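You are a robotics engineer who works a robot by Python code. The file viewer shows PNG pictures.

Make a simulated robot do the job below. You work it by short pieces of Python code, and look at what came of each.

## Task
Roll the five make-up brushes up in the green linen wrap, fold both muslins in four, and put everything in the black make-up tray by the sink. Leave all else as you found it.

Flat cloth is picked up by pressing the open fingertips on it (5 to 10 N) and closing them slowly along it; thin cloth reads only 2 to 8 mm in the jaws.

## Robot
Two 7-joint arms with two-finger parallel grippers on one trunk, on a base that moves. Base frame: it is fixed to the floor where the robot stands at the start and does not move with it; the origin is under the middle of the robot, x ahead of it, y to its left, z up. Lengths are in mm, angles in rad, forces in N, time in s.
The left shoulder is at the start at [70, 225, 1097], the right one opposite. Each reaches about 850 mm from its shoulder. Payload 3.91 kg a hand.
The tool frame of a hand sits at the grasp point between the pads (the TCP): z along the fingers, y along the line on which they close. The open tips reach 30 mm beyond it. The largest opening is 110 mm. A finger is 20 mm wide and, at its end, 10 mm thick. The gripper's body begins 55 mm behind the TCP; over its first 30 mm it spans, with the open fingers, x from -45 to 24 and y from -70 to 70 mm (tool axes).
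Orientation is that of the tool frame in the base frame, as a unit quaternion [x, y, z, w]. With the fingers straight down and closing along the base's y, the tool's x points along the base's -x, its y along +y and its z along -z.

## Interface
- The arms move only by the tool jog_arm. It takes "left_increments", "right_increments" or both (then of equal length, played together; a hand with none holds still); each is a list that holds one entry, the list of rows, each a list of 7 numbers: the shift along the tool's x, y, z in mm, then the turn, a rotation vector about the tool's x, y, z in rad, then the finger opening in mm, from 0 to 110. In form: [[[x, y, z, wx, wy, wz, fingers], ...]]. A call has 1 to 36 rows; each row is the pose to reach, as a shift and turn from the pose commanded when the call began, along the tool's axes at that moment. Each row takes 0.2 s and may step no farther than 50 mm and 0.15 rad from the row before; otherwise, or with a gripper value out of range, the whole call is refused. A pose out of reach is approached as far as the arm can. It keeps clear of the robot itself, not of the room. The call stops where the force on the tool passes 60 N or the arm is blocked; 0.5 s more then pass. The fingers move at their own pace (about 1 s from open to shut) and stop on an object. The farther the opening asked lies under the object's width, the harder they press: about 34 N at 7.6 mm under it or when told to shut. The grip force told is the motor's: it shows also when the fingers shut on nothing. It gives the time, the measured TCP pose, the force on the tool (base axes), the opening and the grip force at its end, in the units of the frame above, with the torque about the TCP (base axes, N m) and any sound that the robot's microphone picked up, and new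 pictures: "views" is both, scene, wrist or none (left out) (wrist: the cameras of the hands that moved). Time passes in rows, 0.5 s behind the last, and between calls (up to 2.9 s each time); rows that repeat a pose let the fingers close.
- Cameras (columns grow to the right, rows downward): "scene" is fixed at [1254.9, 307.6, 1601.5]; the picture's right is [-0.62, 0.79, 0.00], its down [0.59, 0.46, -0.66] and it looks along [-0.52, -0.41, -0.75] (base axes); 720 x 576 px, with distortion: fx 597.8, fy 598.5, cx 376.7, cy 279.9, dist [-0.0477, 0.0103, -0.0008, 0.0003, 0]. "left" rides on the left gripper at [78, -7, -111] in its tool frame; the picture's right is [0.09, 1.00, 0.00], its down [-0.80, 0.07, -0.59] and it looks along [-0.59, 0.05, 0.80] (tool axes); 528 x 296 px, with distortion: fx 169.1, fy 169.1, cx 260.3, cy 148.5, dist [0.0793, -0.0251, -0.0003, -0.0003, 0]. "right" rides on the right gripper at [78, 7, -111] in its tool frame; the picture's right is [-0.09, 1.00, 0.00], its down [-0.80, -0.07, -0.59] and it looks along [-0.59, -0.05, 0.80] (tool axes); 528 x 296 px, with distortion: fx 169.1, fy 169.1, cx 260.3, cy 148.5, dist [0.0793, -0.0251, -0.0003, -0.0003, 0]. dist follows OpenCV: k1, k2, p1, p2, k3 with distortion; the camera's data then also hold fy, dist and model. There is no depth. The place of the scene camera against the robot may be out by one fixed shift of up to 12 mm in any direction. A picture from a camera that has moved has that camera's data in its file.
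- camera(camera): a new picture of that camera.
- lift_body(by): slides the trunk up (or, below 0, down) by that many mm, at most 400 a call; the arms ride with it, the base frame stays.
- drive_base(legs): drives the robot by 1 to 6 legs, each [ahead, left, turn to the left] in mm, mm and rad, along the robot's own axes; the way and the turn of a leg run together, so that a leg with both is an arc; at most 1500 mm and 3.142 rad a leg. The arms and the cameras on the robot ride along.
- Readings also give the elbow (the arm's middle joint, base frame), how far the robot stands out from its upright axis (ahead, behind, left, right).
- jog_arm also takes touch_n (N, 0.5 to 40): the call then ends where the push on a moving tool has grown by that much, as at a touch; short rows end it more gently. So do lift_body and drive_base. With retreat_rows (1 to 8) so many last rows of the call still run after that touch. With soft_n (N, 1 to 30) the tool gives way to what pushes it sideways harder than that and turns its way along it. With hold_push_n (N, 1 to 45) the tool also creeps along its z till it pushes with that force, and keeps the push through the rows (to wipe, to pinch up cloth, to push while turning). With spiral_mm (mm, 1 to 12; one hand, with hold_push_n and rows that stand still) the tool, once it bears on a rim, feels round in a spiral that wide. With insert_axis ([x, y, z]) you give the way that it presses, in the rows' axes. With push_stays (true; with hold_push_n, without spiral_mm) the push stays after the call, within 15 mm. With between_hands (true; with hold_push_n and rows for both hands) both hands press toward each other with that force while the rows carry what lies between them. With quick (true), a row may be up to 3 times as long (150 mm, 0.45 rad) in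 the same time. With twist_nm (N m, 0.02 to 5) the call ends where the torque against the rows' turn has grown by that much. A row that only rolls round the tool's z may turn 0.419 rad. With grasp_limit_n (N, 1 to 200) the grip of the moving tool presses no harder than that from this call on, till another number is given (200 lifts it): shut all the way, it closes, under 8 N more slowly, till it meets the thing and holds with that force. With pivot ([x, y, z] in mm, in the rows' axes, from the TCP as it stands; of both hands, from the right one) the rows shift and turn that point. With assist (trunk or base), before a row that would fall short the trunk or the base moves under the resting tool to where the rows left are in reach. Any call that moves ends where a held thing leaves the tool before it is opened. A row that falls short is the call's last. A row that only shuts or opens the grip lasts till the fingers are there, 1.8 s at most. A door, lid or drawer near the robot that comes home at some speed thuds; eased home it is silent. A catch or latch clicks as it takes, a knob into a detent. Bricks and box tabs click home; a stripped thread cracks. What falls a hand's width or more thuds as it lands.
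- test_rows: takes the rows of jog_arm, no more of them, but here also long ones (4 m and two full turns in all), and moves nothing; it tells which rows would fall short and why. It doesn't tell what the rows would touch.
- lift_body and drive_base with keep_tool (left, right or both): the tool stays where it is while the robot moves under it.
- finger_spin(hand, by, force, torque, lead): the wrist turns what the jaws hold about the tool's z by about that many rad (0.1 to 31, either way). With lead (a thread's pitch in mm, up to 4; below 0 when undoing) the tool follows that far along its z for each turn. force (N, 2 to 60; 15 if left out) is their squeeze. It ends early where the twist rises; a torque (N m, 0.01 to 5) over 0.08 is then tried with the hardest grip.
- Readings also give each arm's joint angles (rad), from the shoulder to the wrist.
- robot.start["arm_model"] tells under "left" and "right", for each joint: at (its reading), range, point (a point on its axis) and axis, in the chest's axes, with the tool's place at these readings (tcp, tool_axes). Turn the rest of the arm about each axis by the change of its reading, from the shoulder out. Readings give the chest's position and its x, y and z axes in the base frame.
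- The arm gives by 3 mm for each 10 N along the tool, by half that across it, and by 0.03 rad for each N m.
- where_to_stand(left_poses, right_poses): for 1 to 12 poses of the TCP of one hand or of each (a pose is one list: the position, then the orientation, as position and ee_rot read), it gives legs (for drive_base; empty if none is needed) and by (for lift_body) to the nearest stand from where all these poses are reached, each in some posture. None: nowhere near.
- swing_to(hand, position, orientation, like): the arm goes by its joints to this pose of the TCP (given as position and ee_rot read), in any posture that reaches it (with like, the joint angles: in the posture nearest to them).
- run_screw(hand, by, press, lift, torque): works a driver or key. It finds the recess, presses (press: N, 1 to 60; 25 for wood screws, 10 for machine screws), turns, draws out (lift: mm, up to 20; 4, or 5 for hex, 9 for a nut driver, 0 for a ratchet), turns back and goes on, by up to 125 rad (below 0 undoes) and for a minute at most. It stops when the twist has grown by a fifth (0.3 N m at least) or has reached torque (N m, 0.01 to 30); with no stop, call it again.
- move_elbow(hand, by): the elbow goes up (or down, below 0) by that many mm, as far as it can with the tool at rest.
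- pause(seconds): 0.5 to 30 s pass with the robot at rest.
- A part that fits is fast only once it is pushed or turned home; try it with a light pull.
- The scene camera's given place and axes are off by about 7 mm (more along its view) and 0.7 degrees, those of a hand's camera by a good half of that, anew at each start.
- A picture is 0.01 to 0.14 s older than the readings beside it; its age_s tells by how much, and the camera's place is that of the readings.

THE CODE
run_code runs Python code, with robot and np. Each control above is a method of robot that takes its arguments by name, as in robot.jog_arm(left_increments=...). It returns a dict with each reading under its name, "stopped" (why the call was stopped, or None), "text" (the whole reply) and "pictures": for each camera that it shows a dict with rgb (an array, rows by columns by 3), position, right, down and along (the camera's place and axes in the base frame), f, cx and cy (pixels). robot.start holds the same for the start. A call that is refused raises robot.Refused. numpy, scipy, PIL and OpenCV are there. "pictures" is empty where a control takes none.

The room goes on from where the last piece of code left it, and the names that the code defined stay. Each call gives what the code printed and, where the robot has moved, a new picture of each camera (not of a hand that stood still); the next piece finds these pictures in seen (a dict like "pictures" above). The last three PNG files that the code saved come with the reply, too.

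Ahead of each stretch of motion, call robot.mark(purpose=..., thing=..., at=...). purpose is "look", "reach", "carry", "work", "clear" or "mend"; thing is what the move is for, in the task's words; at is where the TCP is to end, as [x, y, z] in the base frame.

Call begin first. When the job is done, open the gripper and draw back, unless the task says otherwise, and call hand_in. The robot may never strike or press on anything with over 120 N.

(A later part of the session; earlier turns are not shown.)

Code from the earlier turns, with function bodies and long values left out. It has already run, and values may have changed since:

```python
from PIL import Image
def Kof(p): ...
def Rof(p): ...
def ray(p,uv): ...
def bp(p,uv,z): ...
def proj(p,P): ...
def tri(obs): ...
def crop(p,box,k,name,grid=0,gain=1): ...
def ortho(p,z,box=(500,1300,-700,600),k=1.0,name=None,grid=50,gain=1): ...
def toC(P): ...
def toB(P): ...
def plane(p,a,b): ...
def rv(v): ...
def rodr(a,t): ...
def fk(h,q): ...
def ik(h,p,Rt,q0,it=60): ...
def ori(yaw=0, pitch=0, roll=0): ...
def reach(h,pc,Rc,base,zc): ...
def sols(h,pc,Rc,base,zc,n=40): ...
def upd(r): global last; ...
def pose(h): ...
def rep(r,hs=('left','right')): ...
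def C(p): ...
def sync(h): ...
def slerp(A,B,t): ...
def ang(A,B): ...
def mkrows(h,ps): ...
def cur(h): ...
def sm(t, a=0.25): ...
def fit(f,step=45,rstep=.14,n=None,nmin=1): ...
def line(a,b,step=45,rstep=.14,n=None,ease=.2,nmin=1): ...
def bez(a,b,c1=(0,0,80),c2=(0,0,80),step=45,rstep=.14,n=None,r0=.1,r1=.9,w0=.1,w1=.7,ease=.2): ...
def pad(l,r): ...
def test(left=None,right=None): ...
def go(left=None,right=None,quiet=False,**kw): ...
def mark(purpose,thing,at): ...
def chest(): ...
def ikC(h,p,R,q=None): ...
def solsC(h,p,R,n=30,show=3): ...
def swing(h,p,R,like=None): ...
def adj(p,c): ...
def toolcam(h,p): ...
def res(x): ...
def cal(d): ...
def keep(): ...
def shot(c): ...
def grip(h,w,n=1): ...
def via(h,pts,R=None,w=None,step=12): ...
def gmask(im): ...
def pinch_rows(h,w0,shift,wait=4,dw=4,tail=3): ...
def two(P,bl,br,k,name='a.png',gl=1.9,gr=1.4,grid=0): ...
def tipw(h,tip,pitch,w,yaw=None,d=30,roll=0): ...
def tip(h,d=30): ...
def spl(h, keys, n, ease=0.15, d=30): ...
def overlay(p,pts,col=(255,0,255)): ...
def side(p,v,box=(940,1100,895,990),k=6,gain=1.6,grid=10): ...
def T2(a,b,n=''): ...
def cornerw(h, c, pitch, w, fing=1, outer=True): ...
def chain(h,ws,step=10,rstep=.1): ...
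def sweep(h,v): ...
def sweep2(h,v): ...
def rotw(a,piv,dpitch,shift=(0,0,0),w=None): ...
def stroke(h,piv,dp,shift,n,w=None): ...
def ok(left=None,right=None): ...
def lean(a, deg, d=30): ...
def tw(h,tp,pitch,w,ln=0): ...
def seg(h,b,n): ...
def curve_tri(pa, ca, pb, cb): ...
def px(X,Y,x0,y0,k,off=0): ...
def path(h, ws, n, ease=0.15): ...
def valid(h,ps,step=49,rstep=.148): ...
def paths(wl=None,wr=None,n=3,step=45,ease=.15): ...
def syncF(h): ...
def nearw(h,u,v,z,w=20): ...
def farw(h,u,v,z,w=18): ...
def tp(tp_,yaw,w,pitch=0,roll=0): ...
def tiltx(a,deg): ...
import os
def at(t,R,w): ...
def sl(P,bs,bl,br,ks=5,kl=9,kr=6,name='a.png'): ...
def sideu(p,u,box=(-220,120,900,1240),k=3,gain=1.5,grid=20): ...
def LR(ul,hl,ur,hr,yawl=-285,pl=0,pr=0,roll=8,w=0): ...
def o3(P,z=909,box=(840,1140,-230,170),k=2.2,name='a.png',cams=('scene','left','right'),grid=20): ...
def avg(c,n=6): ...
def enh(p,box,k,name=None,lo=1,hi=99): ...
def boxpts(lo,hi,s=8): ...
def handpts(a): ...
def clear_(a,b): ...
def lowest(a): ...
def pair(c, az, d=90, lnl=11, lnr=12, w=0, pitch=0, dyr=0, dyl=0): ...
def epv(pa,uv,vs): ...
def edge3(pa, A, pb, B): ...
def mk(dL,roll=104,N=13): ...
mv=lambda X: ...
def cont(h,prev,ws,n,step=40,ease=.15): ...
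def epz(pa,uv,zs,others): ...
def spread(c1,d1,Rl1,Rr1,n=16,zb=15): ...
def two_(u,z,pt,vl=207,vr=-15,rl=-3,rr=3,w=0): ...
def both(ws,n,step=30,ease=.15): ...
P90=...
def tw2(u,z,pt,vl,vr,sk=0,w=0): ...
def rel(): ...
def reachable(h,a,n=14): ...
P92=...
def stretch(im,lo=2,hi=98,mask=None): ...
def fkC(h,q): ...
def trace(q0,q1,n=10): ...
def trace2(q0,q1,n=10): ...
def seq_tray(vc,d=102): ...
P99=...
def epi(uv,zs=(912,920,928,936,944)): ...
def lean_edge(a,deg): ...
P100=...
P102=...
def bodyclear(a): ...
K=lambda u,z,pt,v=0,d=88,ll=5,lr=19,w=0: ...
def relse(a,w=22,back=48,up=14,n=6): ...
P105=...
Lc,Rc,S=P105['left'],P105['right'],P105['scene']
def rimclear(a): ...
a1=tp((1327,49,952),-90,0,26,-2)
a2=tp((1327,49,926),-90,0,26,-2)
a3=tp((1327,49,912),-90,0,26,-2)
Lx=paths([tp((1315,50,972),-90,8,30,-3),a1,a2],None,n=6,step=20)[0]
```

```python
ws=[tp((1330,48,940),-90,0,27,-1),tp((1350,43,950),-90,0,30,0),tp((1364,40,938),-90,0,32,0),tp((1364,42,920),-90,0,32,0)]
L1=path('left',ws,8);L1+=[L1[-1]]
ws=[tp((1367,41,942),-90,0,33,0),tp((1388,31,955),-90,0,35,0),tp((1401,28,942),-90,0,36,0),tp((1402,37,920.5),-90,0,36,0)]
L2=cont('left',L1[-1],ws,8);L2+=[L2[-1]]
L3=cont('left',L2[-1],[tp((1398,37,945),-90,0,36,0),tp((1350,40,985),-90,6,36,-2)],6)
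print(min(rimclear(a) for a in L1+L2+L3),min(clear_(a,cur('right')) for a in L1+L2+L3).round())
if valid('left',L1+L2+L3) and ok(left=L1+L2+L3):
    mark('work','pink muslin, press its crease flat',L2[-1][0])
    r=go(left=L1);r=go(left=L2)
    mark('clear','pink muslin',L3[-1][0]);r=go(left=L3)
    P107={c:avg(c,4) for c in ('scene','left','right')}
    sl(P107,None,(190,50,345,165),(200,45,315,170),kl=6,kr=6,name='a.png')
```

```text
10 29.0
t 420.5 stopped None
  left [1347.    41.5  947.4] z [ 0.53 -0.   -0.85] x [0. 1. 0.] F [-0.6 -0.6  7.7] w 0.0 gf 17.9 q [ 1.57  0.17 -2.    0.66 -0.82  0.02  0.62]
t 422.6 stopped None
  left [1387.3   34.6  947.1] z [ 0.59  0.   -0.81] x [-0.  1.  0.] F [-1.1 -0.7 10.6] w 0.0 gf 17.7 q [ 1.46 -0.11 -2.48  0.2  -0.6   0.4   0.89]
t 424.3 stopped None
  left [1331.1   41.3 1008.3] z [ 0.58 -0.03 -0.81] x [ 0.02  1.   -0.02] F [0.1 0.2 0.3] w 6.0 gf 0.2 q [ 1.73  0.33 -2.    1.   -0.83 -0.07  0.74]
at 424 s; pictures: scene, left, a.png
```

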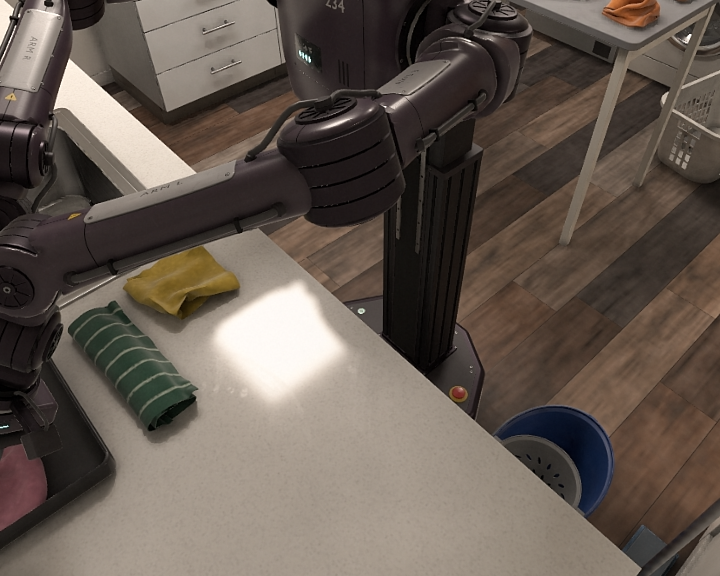

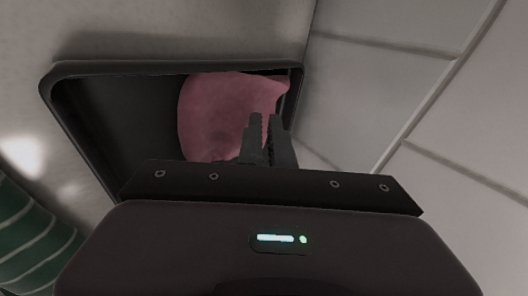

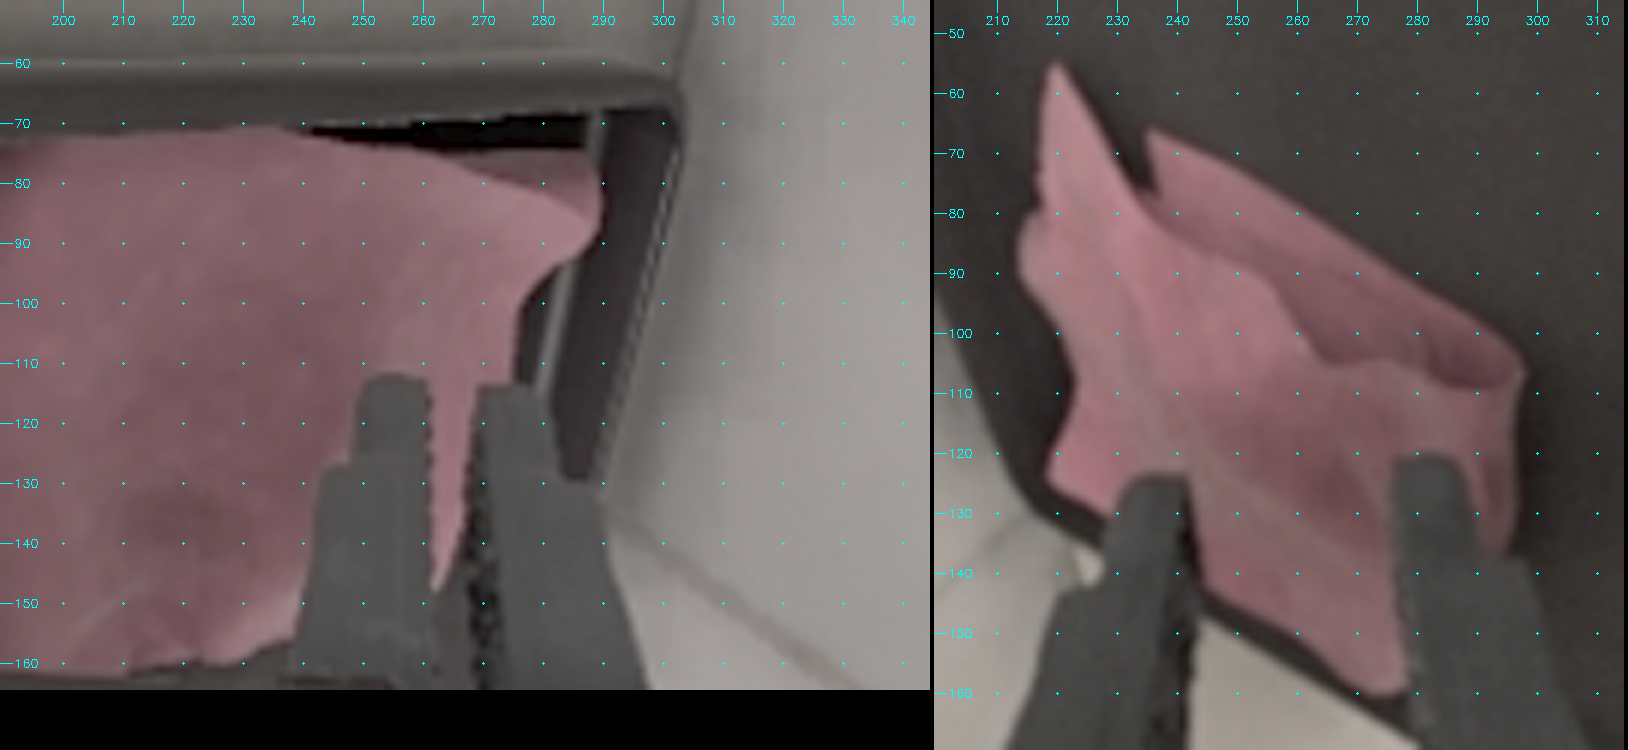

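```python
print('tube end',tri([(P107['left'],(289,86)),(P107['right'],(218,124))]))
S=avg('scene',16);P108={'scene':S}
crop(S,(112,232,252,328),10,'a.png',gain=1.3,grid=10)
ims=[ortho(S,z,box=(910,1110,-230,-20),k=3.6,grid=20,gain=1.3) for z in (910,925)]
Image.fromarray(np.hstack(ims)).save('b.png')
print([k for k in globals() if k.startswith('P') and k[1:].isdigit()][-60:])
```

```text
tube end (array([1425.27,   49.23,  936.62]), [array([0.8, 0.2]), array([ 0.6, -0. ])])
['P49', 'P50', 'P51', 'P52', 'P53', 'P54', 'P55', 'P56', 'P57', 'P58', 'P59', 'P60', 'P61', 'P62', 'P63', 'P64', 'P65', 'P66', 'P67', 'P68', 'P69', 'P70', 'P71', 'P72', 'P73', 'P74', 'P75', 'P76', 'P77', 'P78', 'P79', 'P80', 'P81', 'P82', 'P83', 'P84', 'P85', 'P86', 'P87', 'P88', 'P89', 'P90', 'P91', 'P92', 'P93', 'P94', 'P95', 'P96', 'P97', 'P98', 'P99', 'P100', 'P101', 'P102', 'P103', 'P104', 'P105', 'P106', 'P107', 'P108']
at 424 s; pictures: a.png, b.png
```

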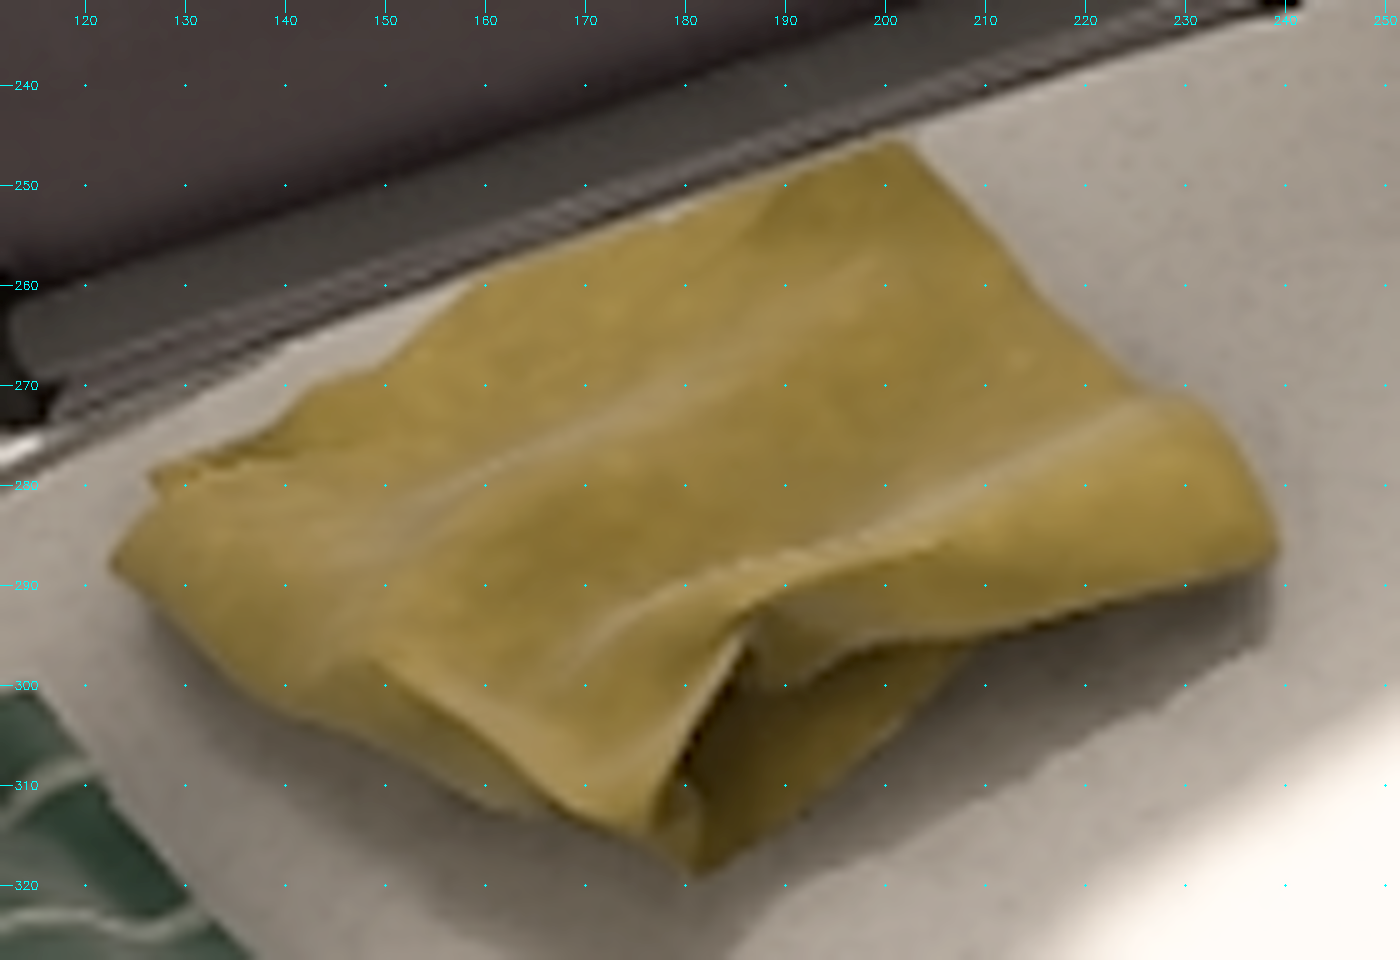

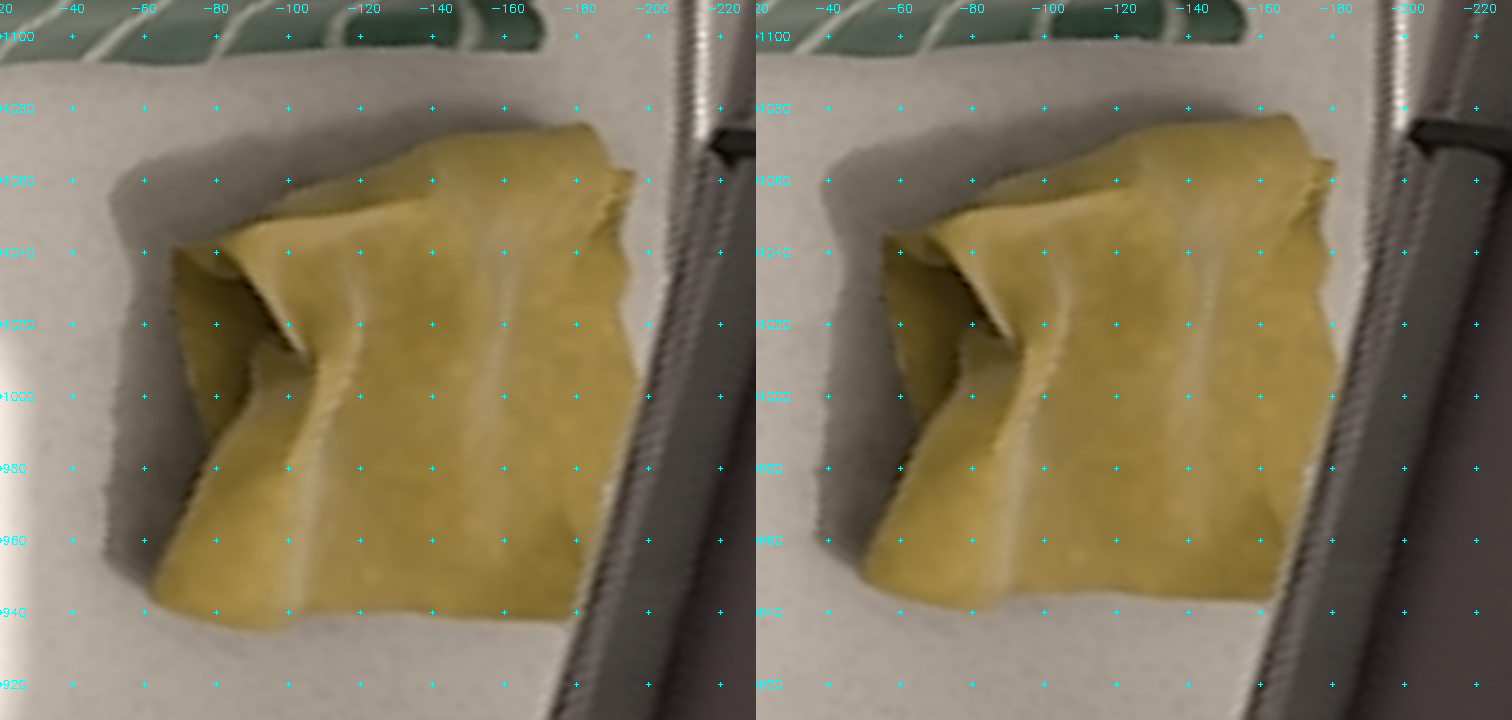

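```python
ims=[]
for P,c,b,k in ((P102,'left',(195,110,265,170),8),(P100,'left',(370,125,528,205),5),(P99,'right',(0,55,140,195),4),(P92,'right',(100,0,260,95),5),(P90,'right',(210,0,350,60),6)):
    crop(P[c],b,k,'_t.png',gain=1.6,grid=10);ims.append(np.array(Image.open('_t.png')))
os.remove('_t.png')
def hs(l):
    H=max(len(a) for a in l);return np.hstack([np.pad(a,((0,H-len(a)),(0,4),(0,0))) for a in l])
def vs(l):
    W=max(a.shape[1] for a in l);return np.vstack([np.pad(a,((0,4),(0,W-a.shape[1]),(0,0))) for a in l])
Image.fromarray(vs([hs(ims[:2]),hs(ims[2:4]),ims[4]])).save('a.png')
```

```text
at 424 s; pictures: a.png
```

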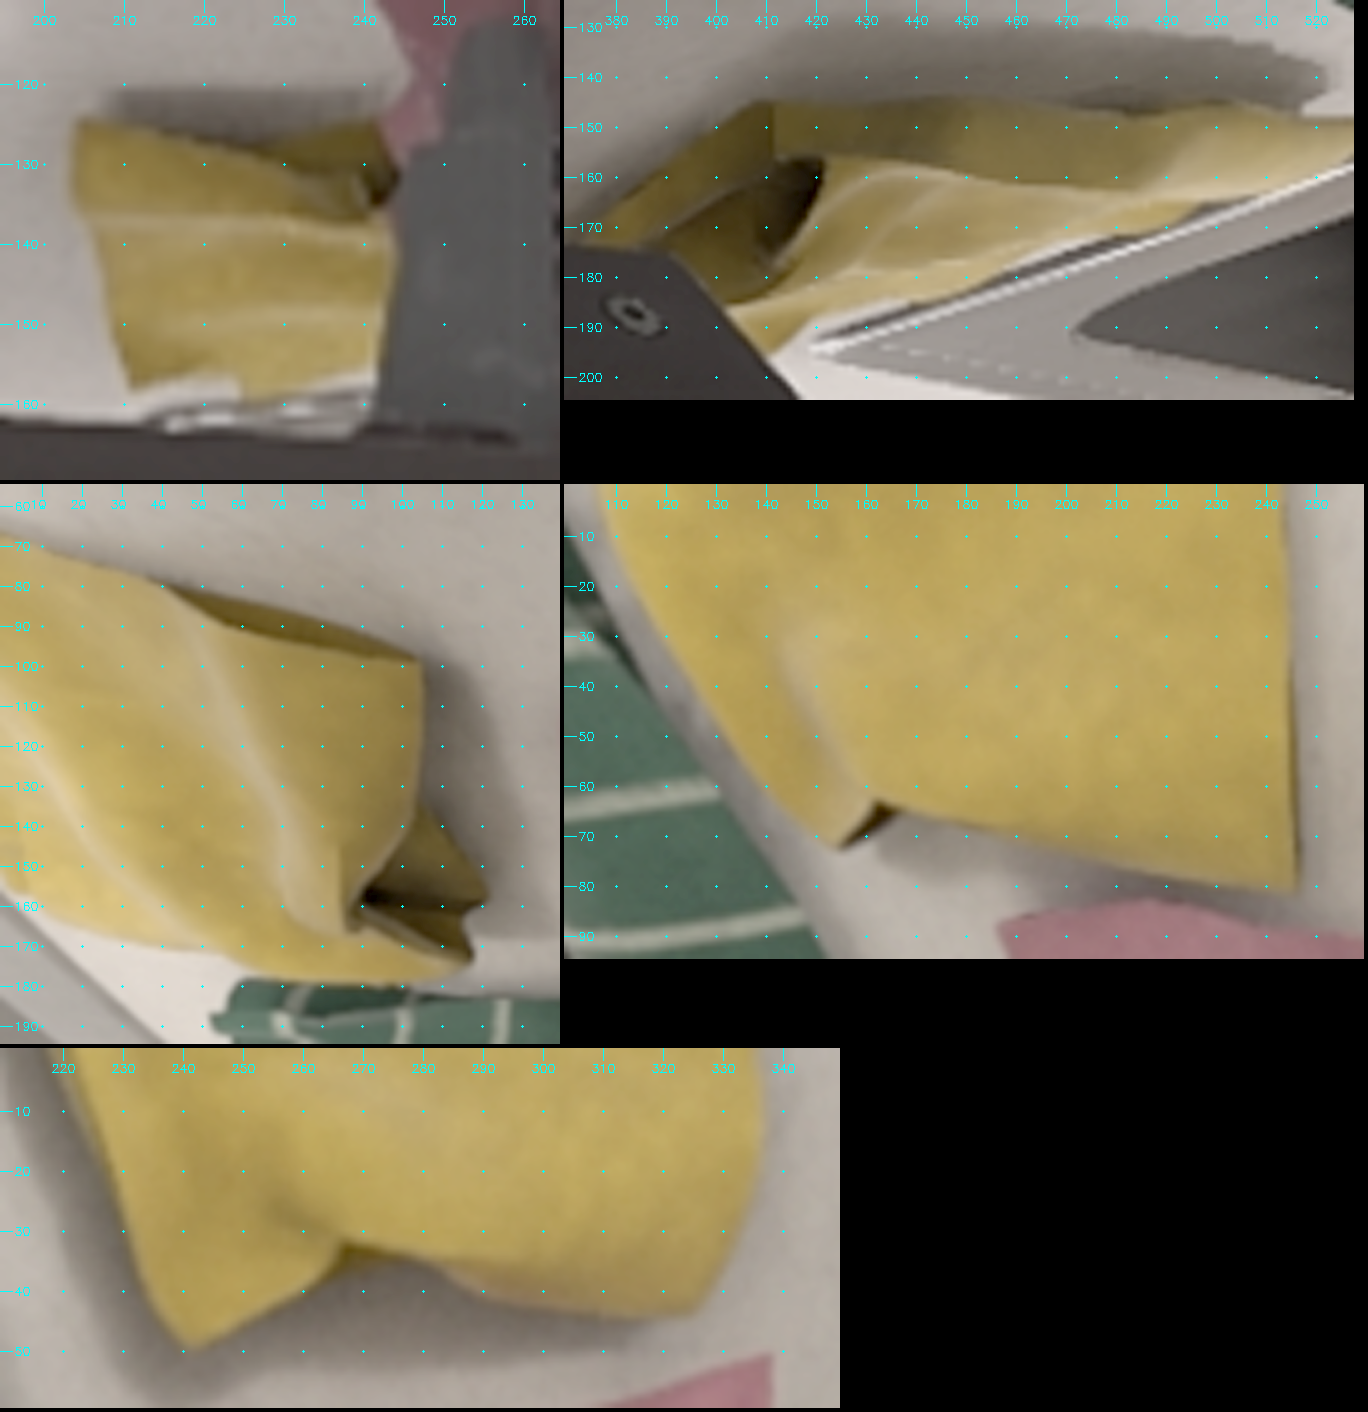

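```python
def YL(u,v,z,w,yaw=-72,pt=-3,ln=12): return lean(tp((u,v,z),yaw,w,pt),ln)
def YR(u,v,z,w,yaw=97,pt=-3,ln=12): return lean(tp((u,v,z),yaw,w,pt),ln)
wl=[YL(1230,-10,1010,24,-85,26,6),YL(1110,-66,1000,38,-77,8,10),YL(1044,-88,958,42)]
wr=[YR(1215,-112,1010,30,93,26,16),YR(1118,-158,995,36,96,8,13),YR(1064,-170,952,38)]
Lx,Rx=paths(wl,wr,n=14,step=35)
print(len(Lx),[round(clear_(a,b)) for a,b in zip(Lx,Rx)])
if ok(Lx+[YL(1042,-88,911,42)],Rx+[YR(1064,-170,911,38)]):
    mark('reach','yellow muslin, its spine',Lx[-1][0])
    r=go(Lx,Rx)
    P109={c:avg(c,6) for c in ('scene','left','right')}
    sl(P109,None,(130,30,340,175),(190,30,400,185),kl=4,kr=4,name='a.png')
    o3(P109,916,box=(920,1120,-230,-30),k=3.7,name='b.png',cams=('left','right'))
```

```text
14 [38, 40, 43, 44, 45, 44, 42, 39, 36, 33, 30, 27, 25, 24]
t 427.9 stopped None
  left [1042.   -82.   988.1] z [ 0.   -0.19 -0.98] x [-0.32  0.93 -0.19] F [-1.3 -0.2 -0.4] w 41.0 gf 0.1 q [ 1.75  0.46 -1.8   1.75 -1.21  0.18  1.64]
  right [1066.1 -176.3  982. ] z [-0.07  0.2  -0.98] x [ 0.1  -0.97 -0.21] F [ 1.1 -1.1  0.6] w 37.1 gf 0.1 q [ 1.78  0.48 -1.89  1.63 -1.18  0.32  1.07]
at 428 s; pictures: scene, right, left, a.png, b.png
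```

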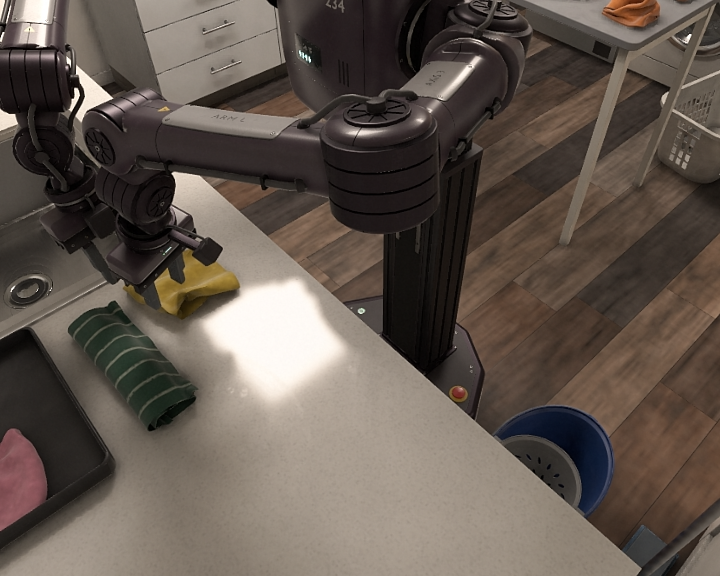

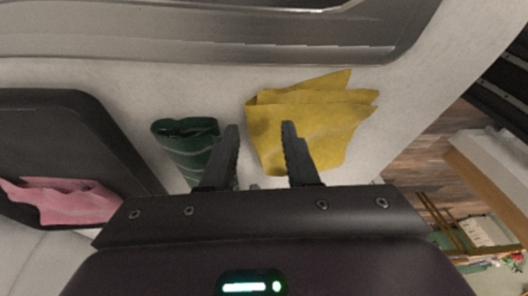

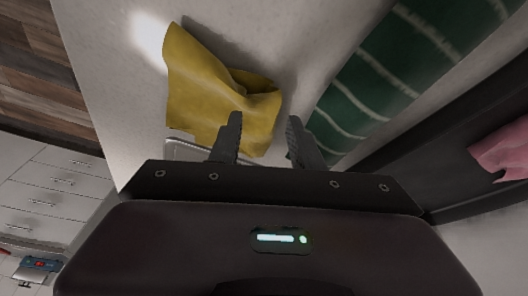

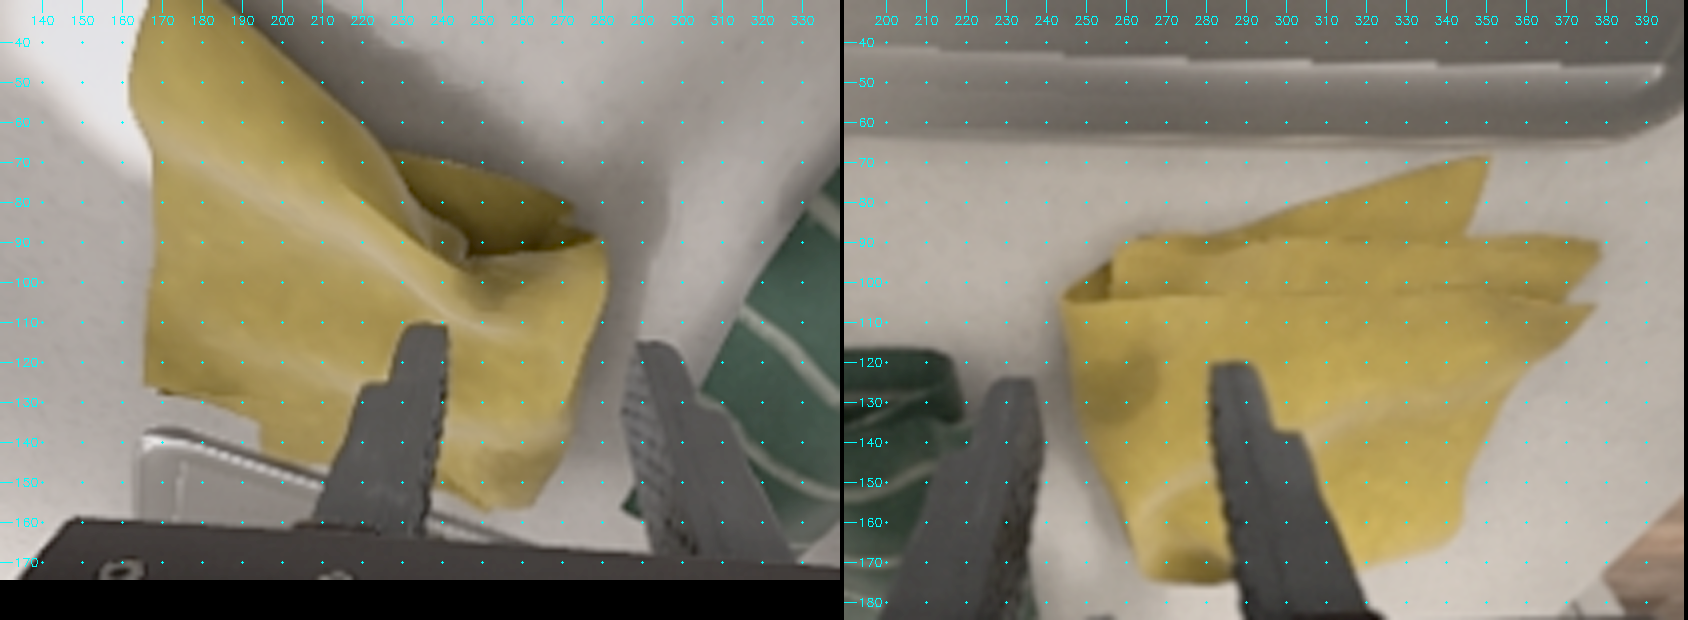

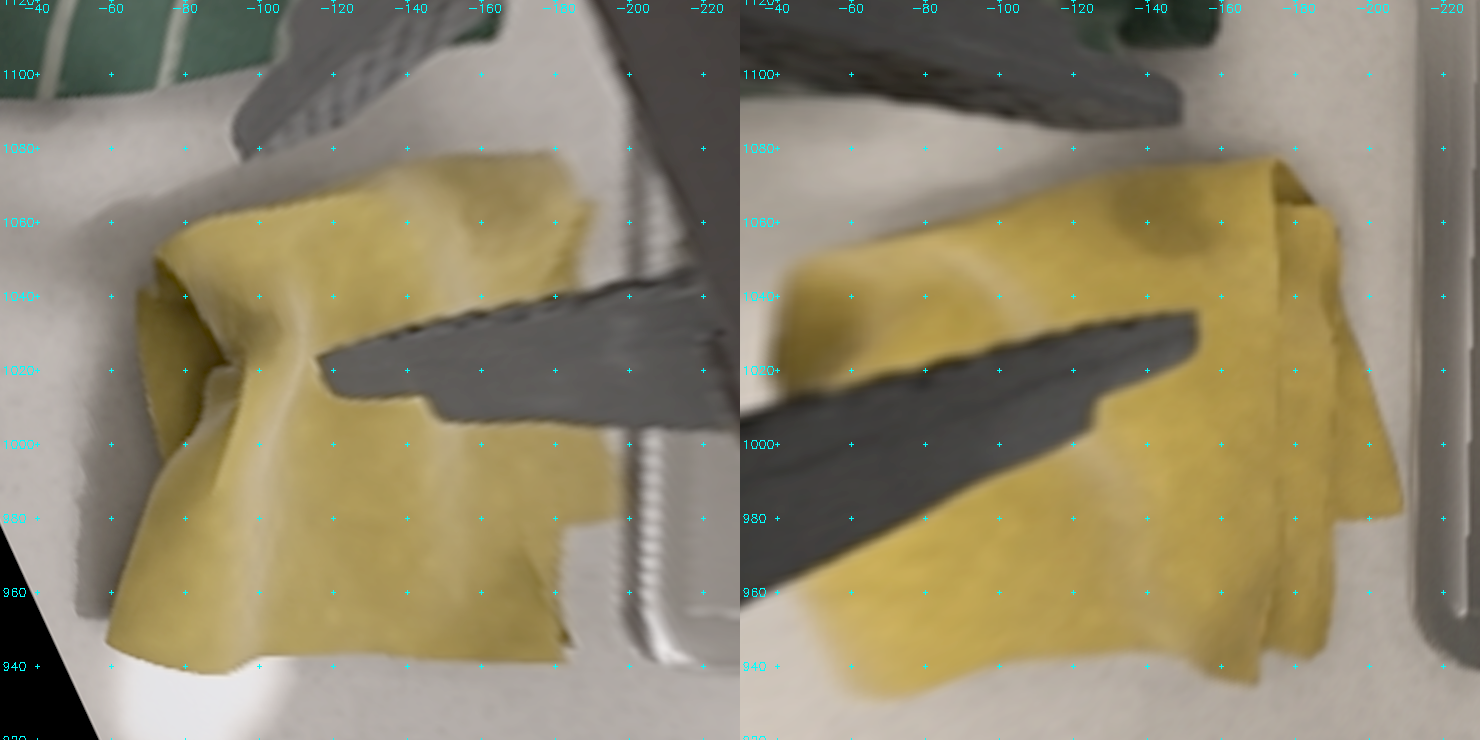

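```python
a=YL(1042.5,-90,917.5,42);b=YR(1064,-167,917,38,ln=14);a=YL(1042.5,-89,917.5,42,ln=14)
Lx,Rx=paths([a],[b],n=5,step=15)
print([round(clear_(x,y)) for x,y in zip(Lx,Rx)])
if ok(Lx,Rx):
    r=go(Lx,Rx)
    P110={c:avg(c,4) for c in ('scene','left','right')}
    sl(P110,None,(150,30,340,175),(190,50,380,185),kl=4,kr=4,name='a.png')
    o3(P110,914,box=(920,1120,-230,-30),k=3.7,name='b.png',cams=('left','right'))
```

```text
[24, 25, 25, 26, 26]
t 429.9 stopped None
  left [1040.6  -82.1  947.3] z [ 0.02 -0.22 -0.97] x [-0.32  0.92 -0.22] F [-1.5  0.8  1.2] w 41.0 gf 0.1 q [ 1.66  0.48 -1.83  1.74 -1.12  0.09  1.6 ]
  right [1066.6 -173.9  946.5] z [-0.08  0.24 -0.97] x [ 0.1  -0.96 -0.25] F [-0.7 -0.9  0.3] w 37.1 gf 0.0 q [ 1.72  0.48 -1.93  1.6  -1.09  0.29  1.04]
at 430 s; pictures: scene, right, left, a.png, b.png
```

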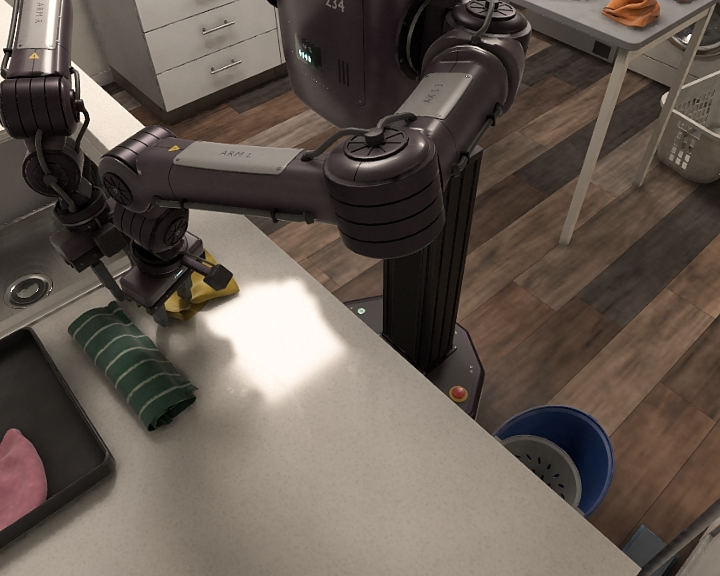

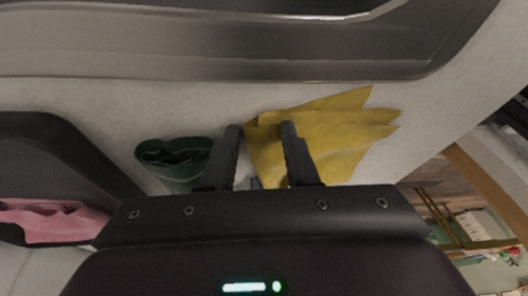

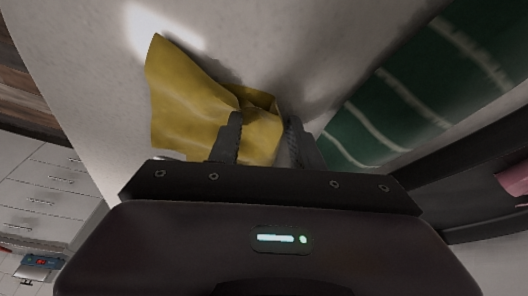

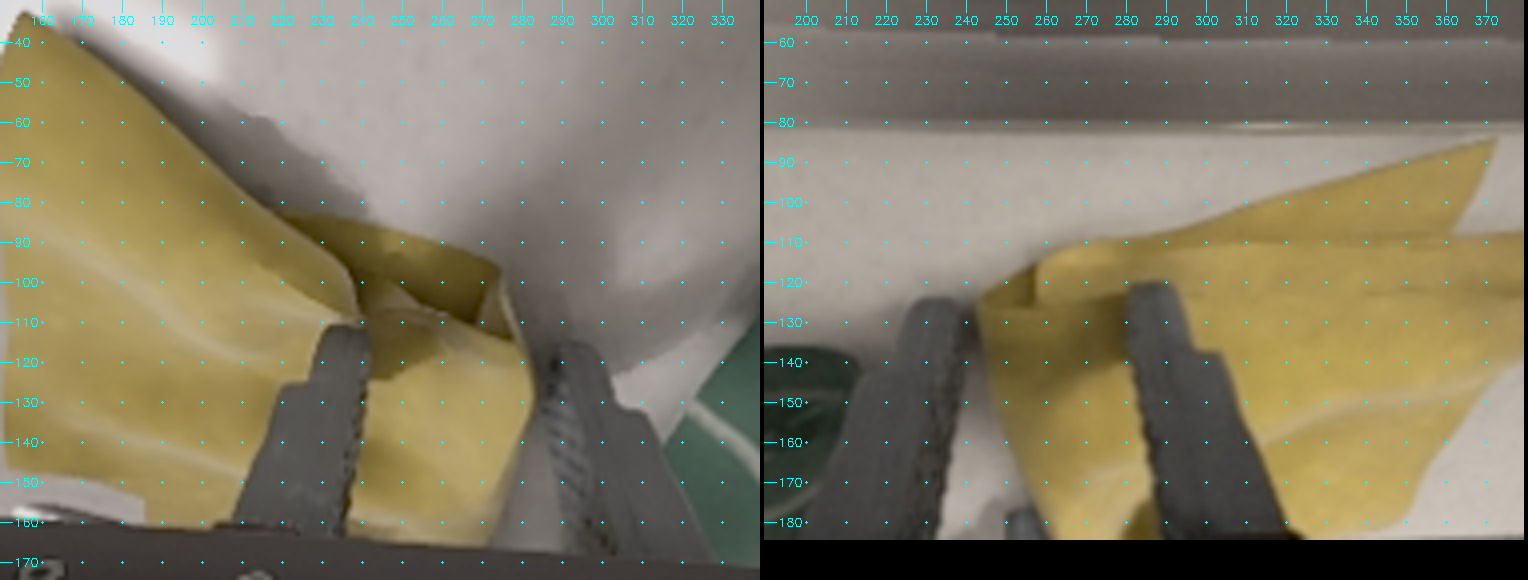

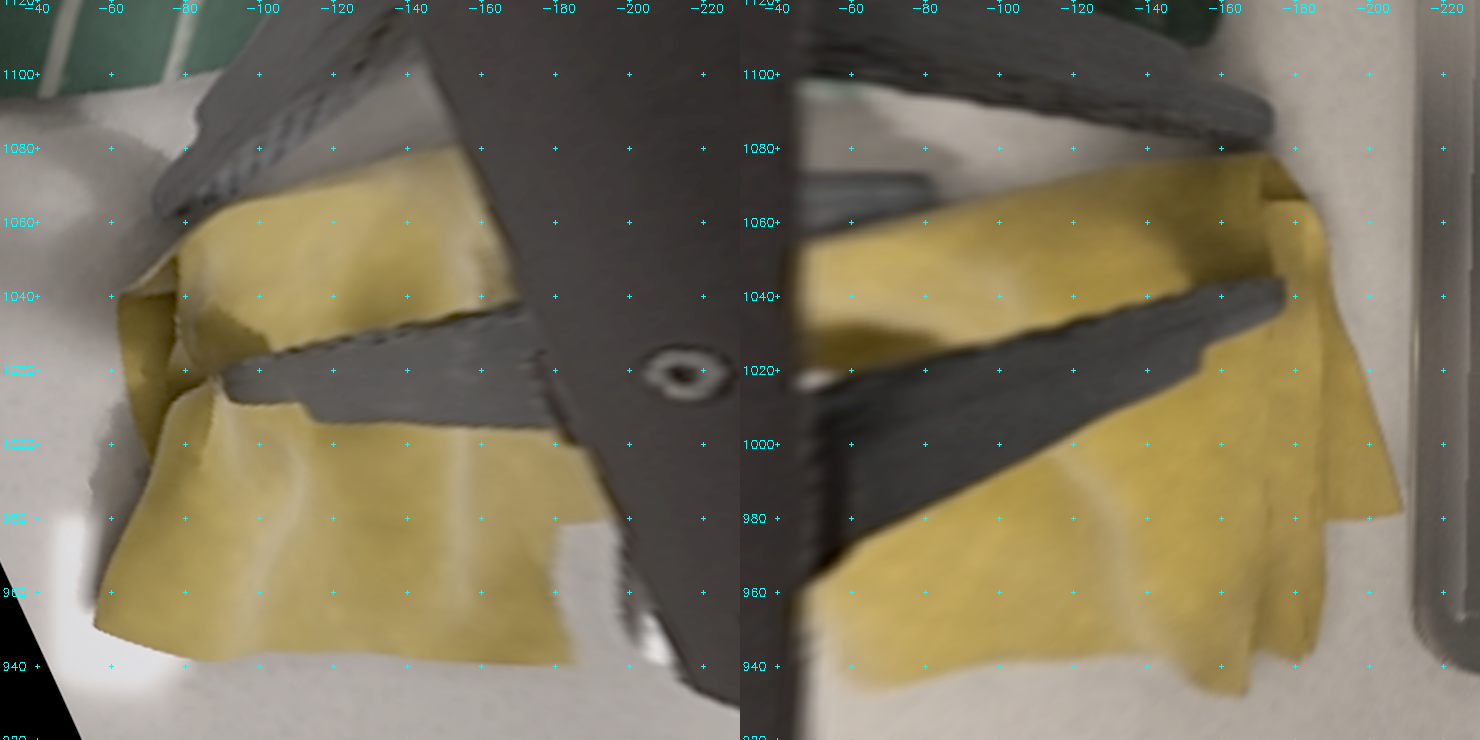

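```python
def sweep(h,w1,n=7,wait=4):
    p,R,w0=cur(h);y=R[:,1].copy();y[2]=0;y/=np.linalg.norm(y);y=-y if y[0]>0 else y
    o=[(p,R,w0)]*wait
    for i in range(1,n+1):
        o.append((p+y*(w0-w1)/2*max(0,i-1)/n,R,w0+(w1-w0)*i/n))
    o.append((p+y*(w0-w1)/2,R,w1));return o
Lx,Rx=sweep('left',14),sweep('right',14)
if ok(Lx,Rx):
    mark('work','yellow muslin, grip its spine',Lx[-1][0])
    r=go(Lx,Rx,hold_push_n=4,grasp_limit_n=16);syncF('left');syncF('right');print(tip('left'),tip('right'))
    P111={c:avg(c,4) for c in ('scene','left','right')}
    sl(P111,None,(170,40,320,175),(210,60,390,185),kl=5,kr=5,name='a.png')
```

```text
t 432.7 stopped None
  left [1027.1  -87.4  943.7] z [ 0.02 -0.23 -0.97] x [-0.31  0.92 -0.22] F [0.2 1.  1.8] w 12.6 gf 2.3 q [ 1.65  0.48 -1.83  1.79 -1.11  0.06  1.63]
  right [1056.  -173.2  943.7] z [-0.08  0.24 -0.97] x [ 0.11 -0.96 -0.25] F [1.8 0.  5.2] w 14.2 gf 1.3 q [ 1.71  0.5  -1.92  1.64 -1.08  0.27  1.06]
[1027.74  -94.41  913.94] [1053.12 -165.75  913.18]
at 433 s; pictures: scene, right, left, a.png
```

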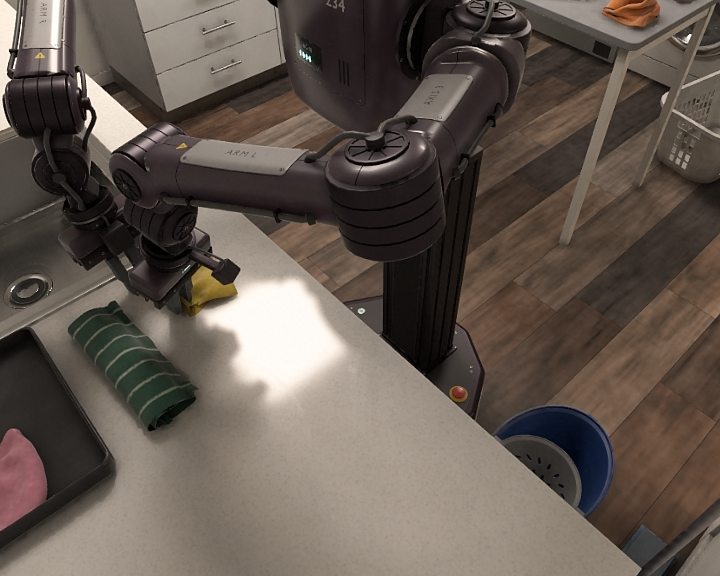

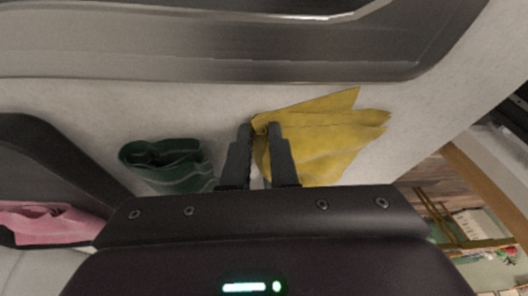

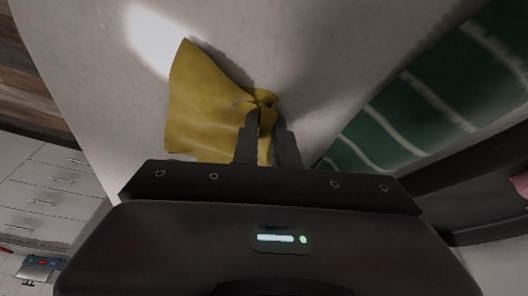

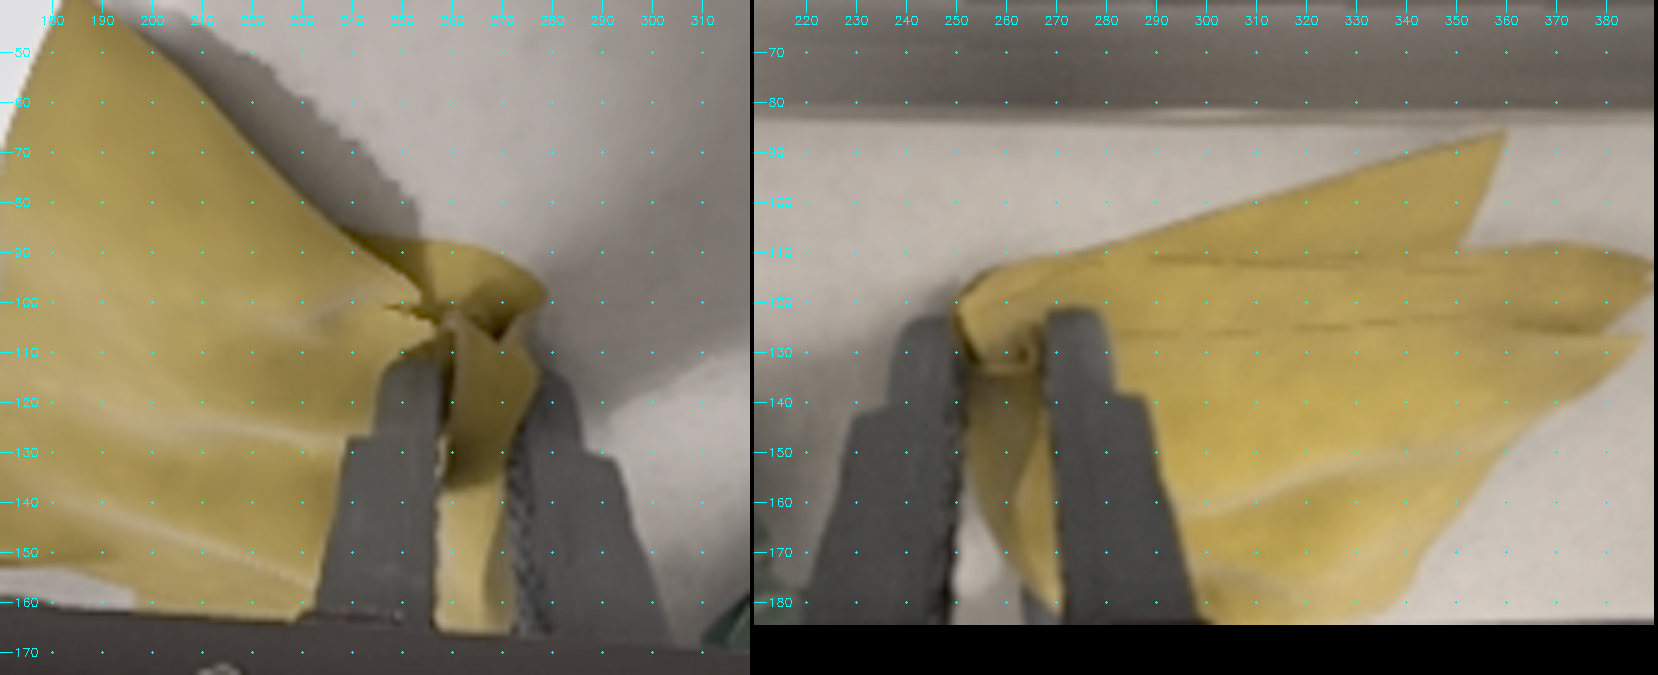

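```python
def fin(h):
    p,R,w0=cur(h);y=R[:,1].copy();y[2]=0;y/=np.linalg.norm(y);y=-y if y[0]>0 else y
    return [(p+y*1,R,8),(p+y*3,R,0),(p+y*4,R,0),(p+y*4,R,0)]
Lx,Rx=fin('left'),fin('right')
r=go(Lx,Rx,grasp_limit_n=16)
P112={c:avg(c,3) for c in ('scene','left','right')}
sl(P112,None,(170,40,320,175),(210,60,390,185),kl=5,kr=5,name='a.png')
```

```text
t 434.1 stopped None
  left [1022.7  -88.2  943.6] z [ 0.02 -0.23 -0.97] x [-0.32  0.92 -0.23] F [ 0.5 -0.1  2.5] w 3.5 gf 18.4 q [ 1.65  0.49 -1.82  1.8  -1.11  0.05  1.64]
  right [1051.1 -173.6  943.8] z [-0.08  0.25 -0.97] x [ 0.11 -0.96 -0.26] F [0.4 0.6 5. ] w 9.8 gf 14.0 q [ 1.71  0.51 -1.92  1.67 -1.08  0.26  1.07]
at 434 s; pictures: scene, right, left, a.png
```

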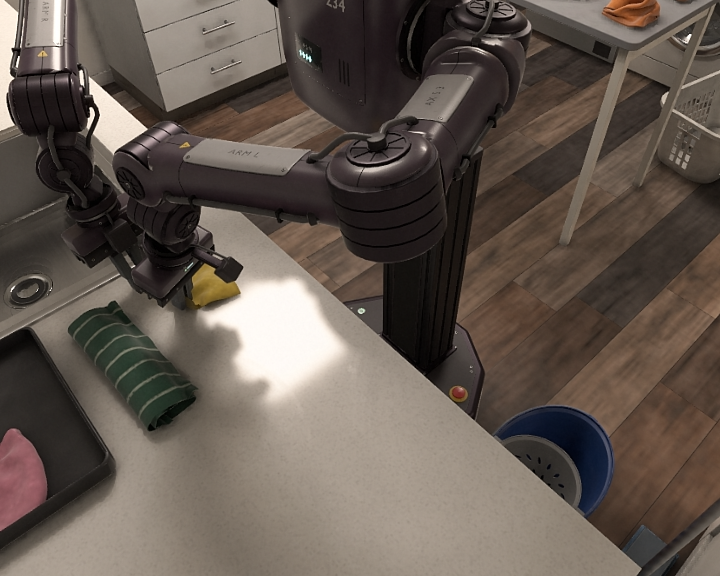

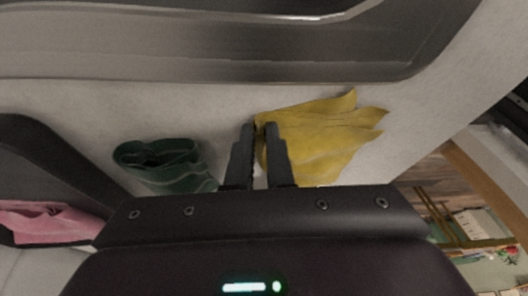

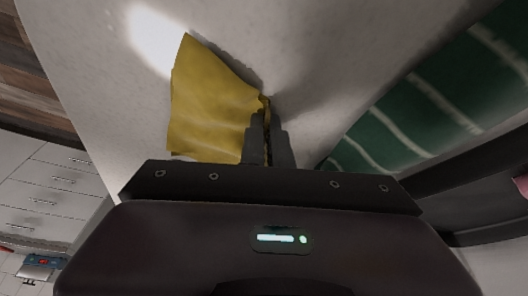

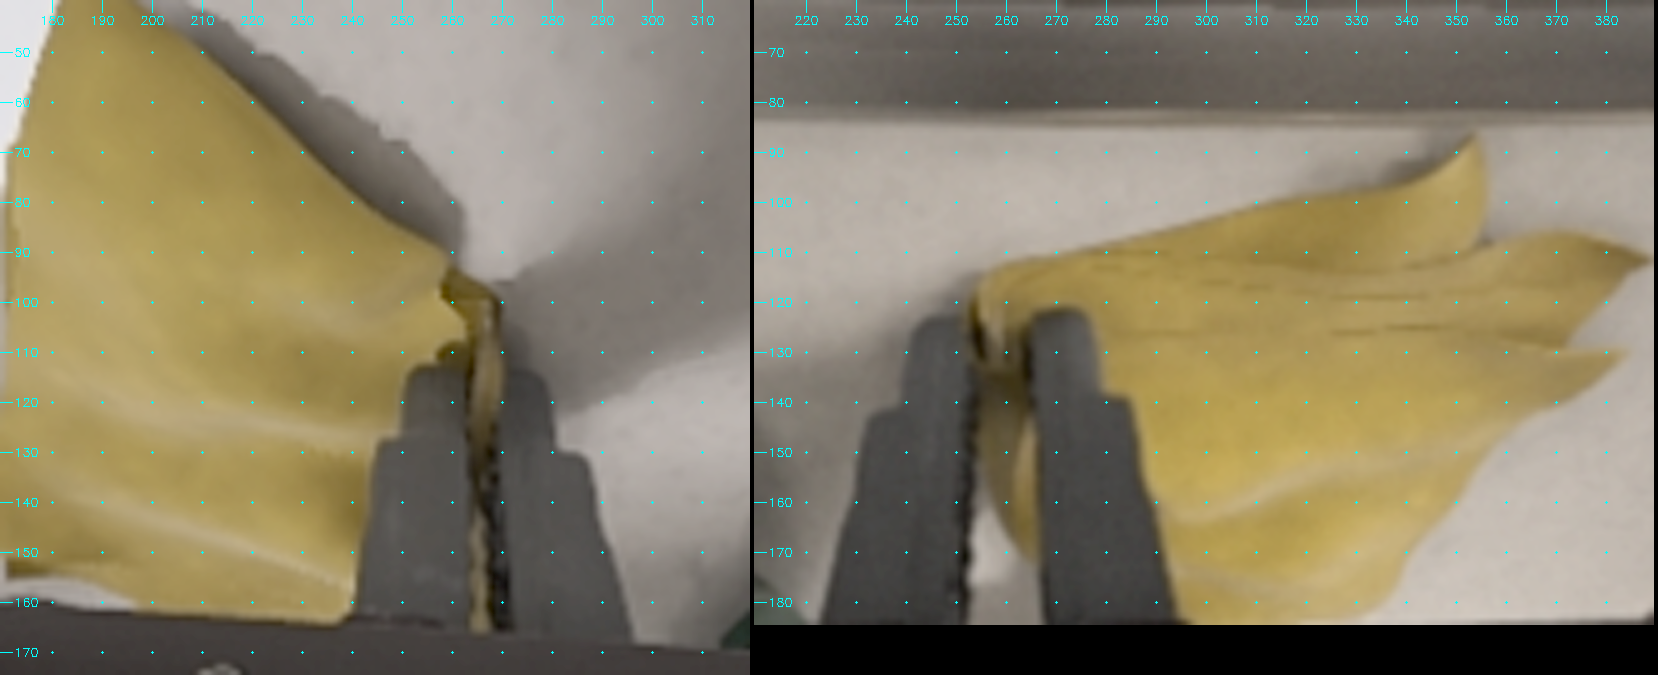

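```python
tl,tr=tip('left'),tip('right');d0=np.linalg.norm(tl-tr);print(tl,tr,d0,np.degrees(np.arctan2(*(tl-tr)[1::-1])))
keys=[pair((1033,-131,945),108,d0,14,14,0,0,-11,-1),pair((1030,-129,1010),102,d0+1,13,15,0,10,-8,0),pair((1060,-127,1075),94,d0+2,12,16,0,26,-4,0)]
Lx,Rx=paths([k[0] for k in keys],[k[1] for k in keys],n=14,step=22,ease=.25)
print(len(Lx),[round(clear_(a,b)) for a,b in zip(Lx,Rx)])
if ok(Lx,Rx):
    mark('carry','yellow muslin to the tray',Lx[-1][0])
    r=go(Lx,Rx)
    P113={c:avg(c,3) for c in ('scene','left','right')}
    sl(P113,(90,170,250,330),(150,20,320,175),(210,20,390,185),ks=4,kl=3,kr=3,name='a.png')
```

```text
[1023.94  -95.65  913.94] [1049.16 -166.25  913.18] 74.97016820243462 109.65627465001825
14 [21, 21, 21, 21, 22, 22, 23, 24, 24, 24, 24, 25, 25, 25]
t 437.9 stopped None
  left [1044.9  -82.6 1100.1] z [ 0.43 -0.21 -0.88] x [ 0.03  0.98 -0.22] F [-2.1 -0.1 -0.5] w 3.4 gf 18.3 q [ 1.96  0.56 -1.69  2.08 -1.26 -0.11  1.56]
  right [1047.5 -173.7 1099.6] z [ 0.42  0.27 -0.87] x [ 0.12 -0.96 -0.24] F [ 1.9 -0.1  0.1] w 3.2 gf 17.8 q [ 1.98  0.72 -1.73  2.13 -1.16 -0.08  1.37]
at 438 s; pictures: scene, right, left, a.png
```

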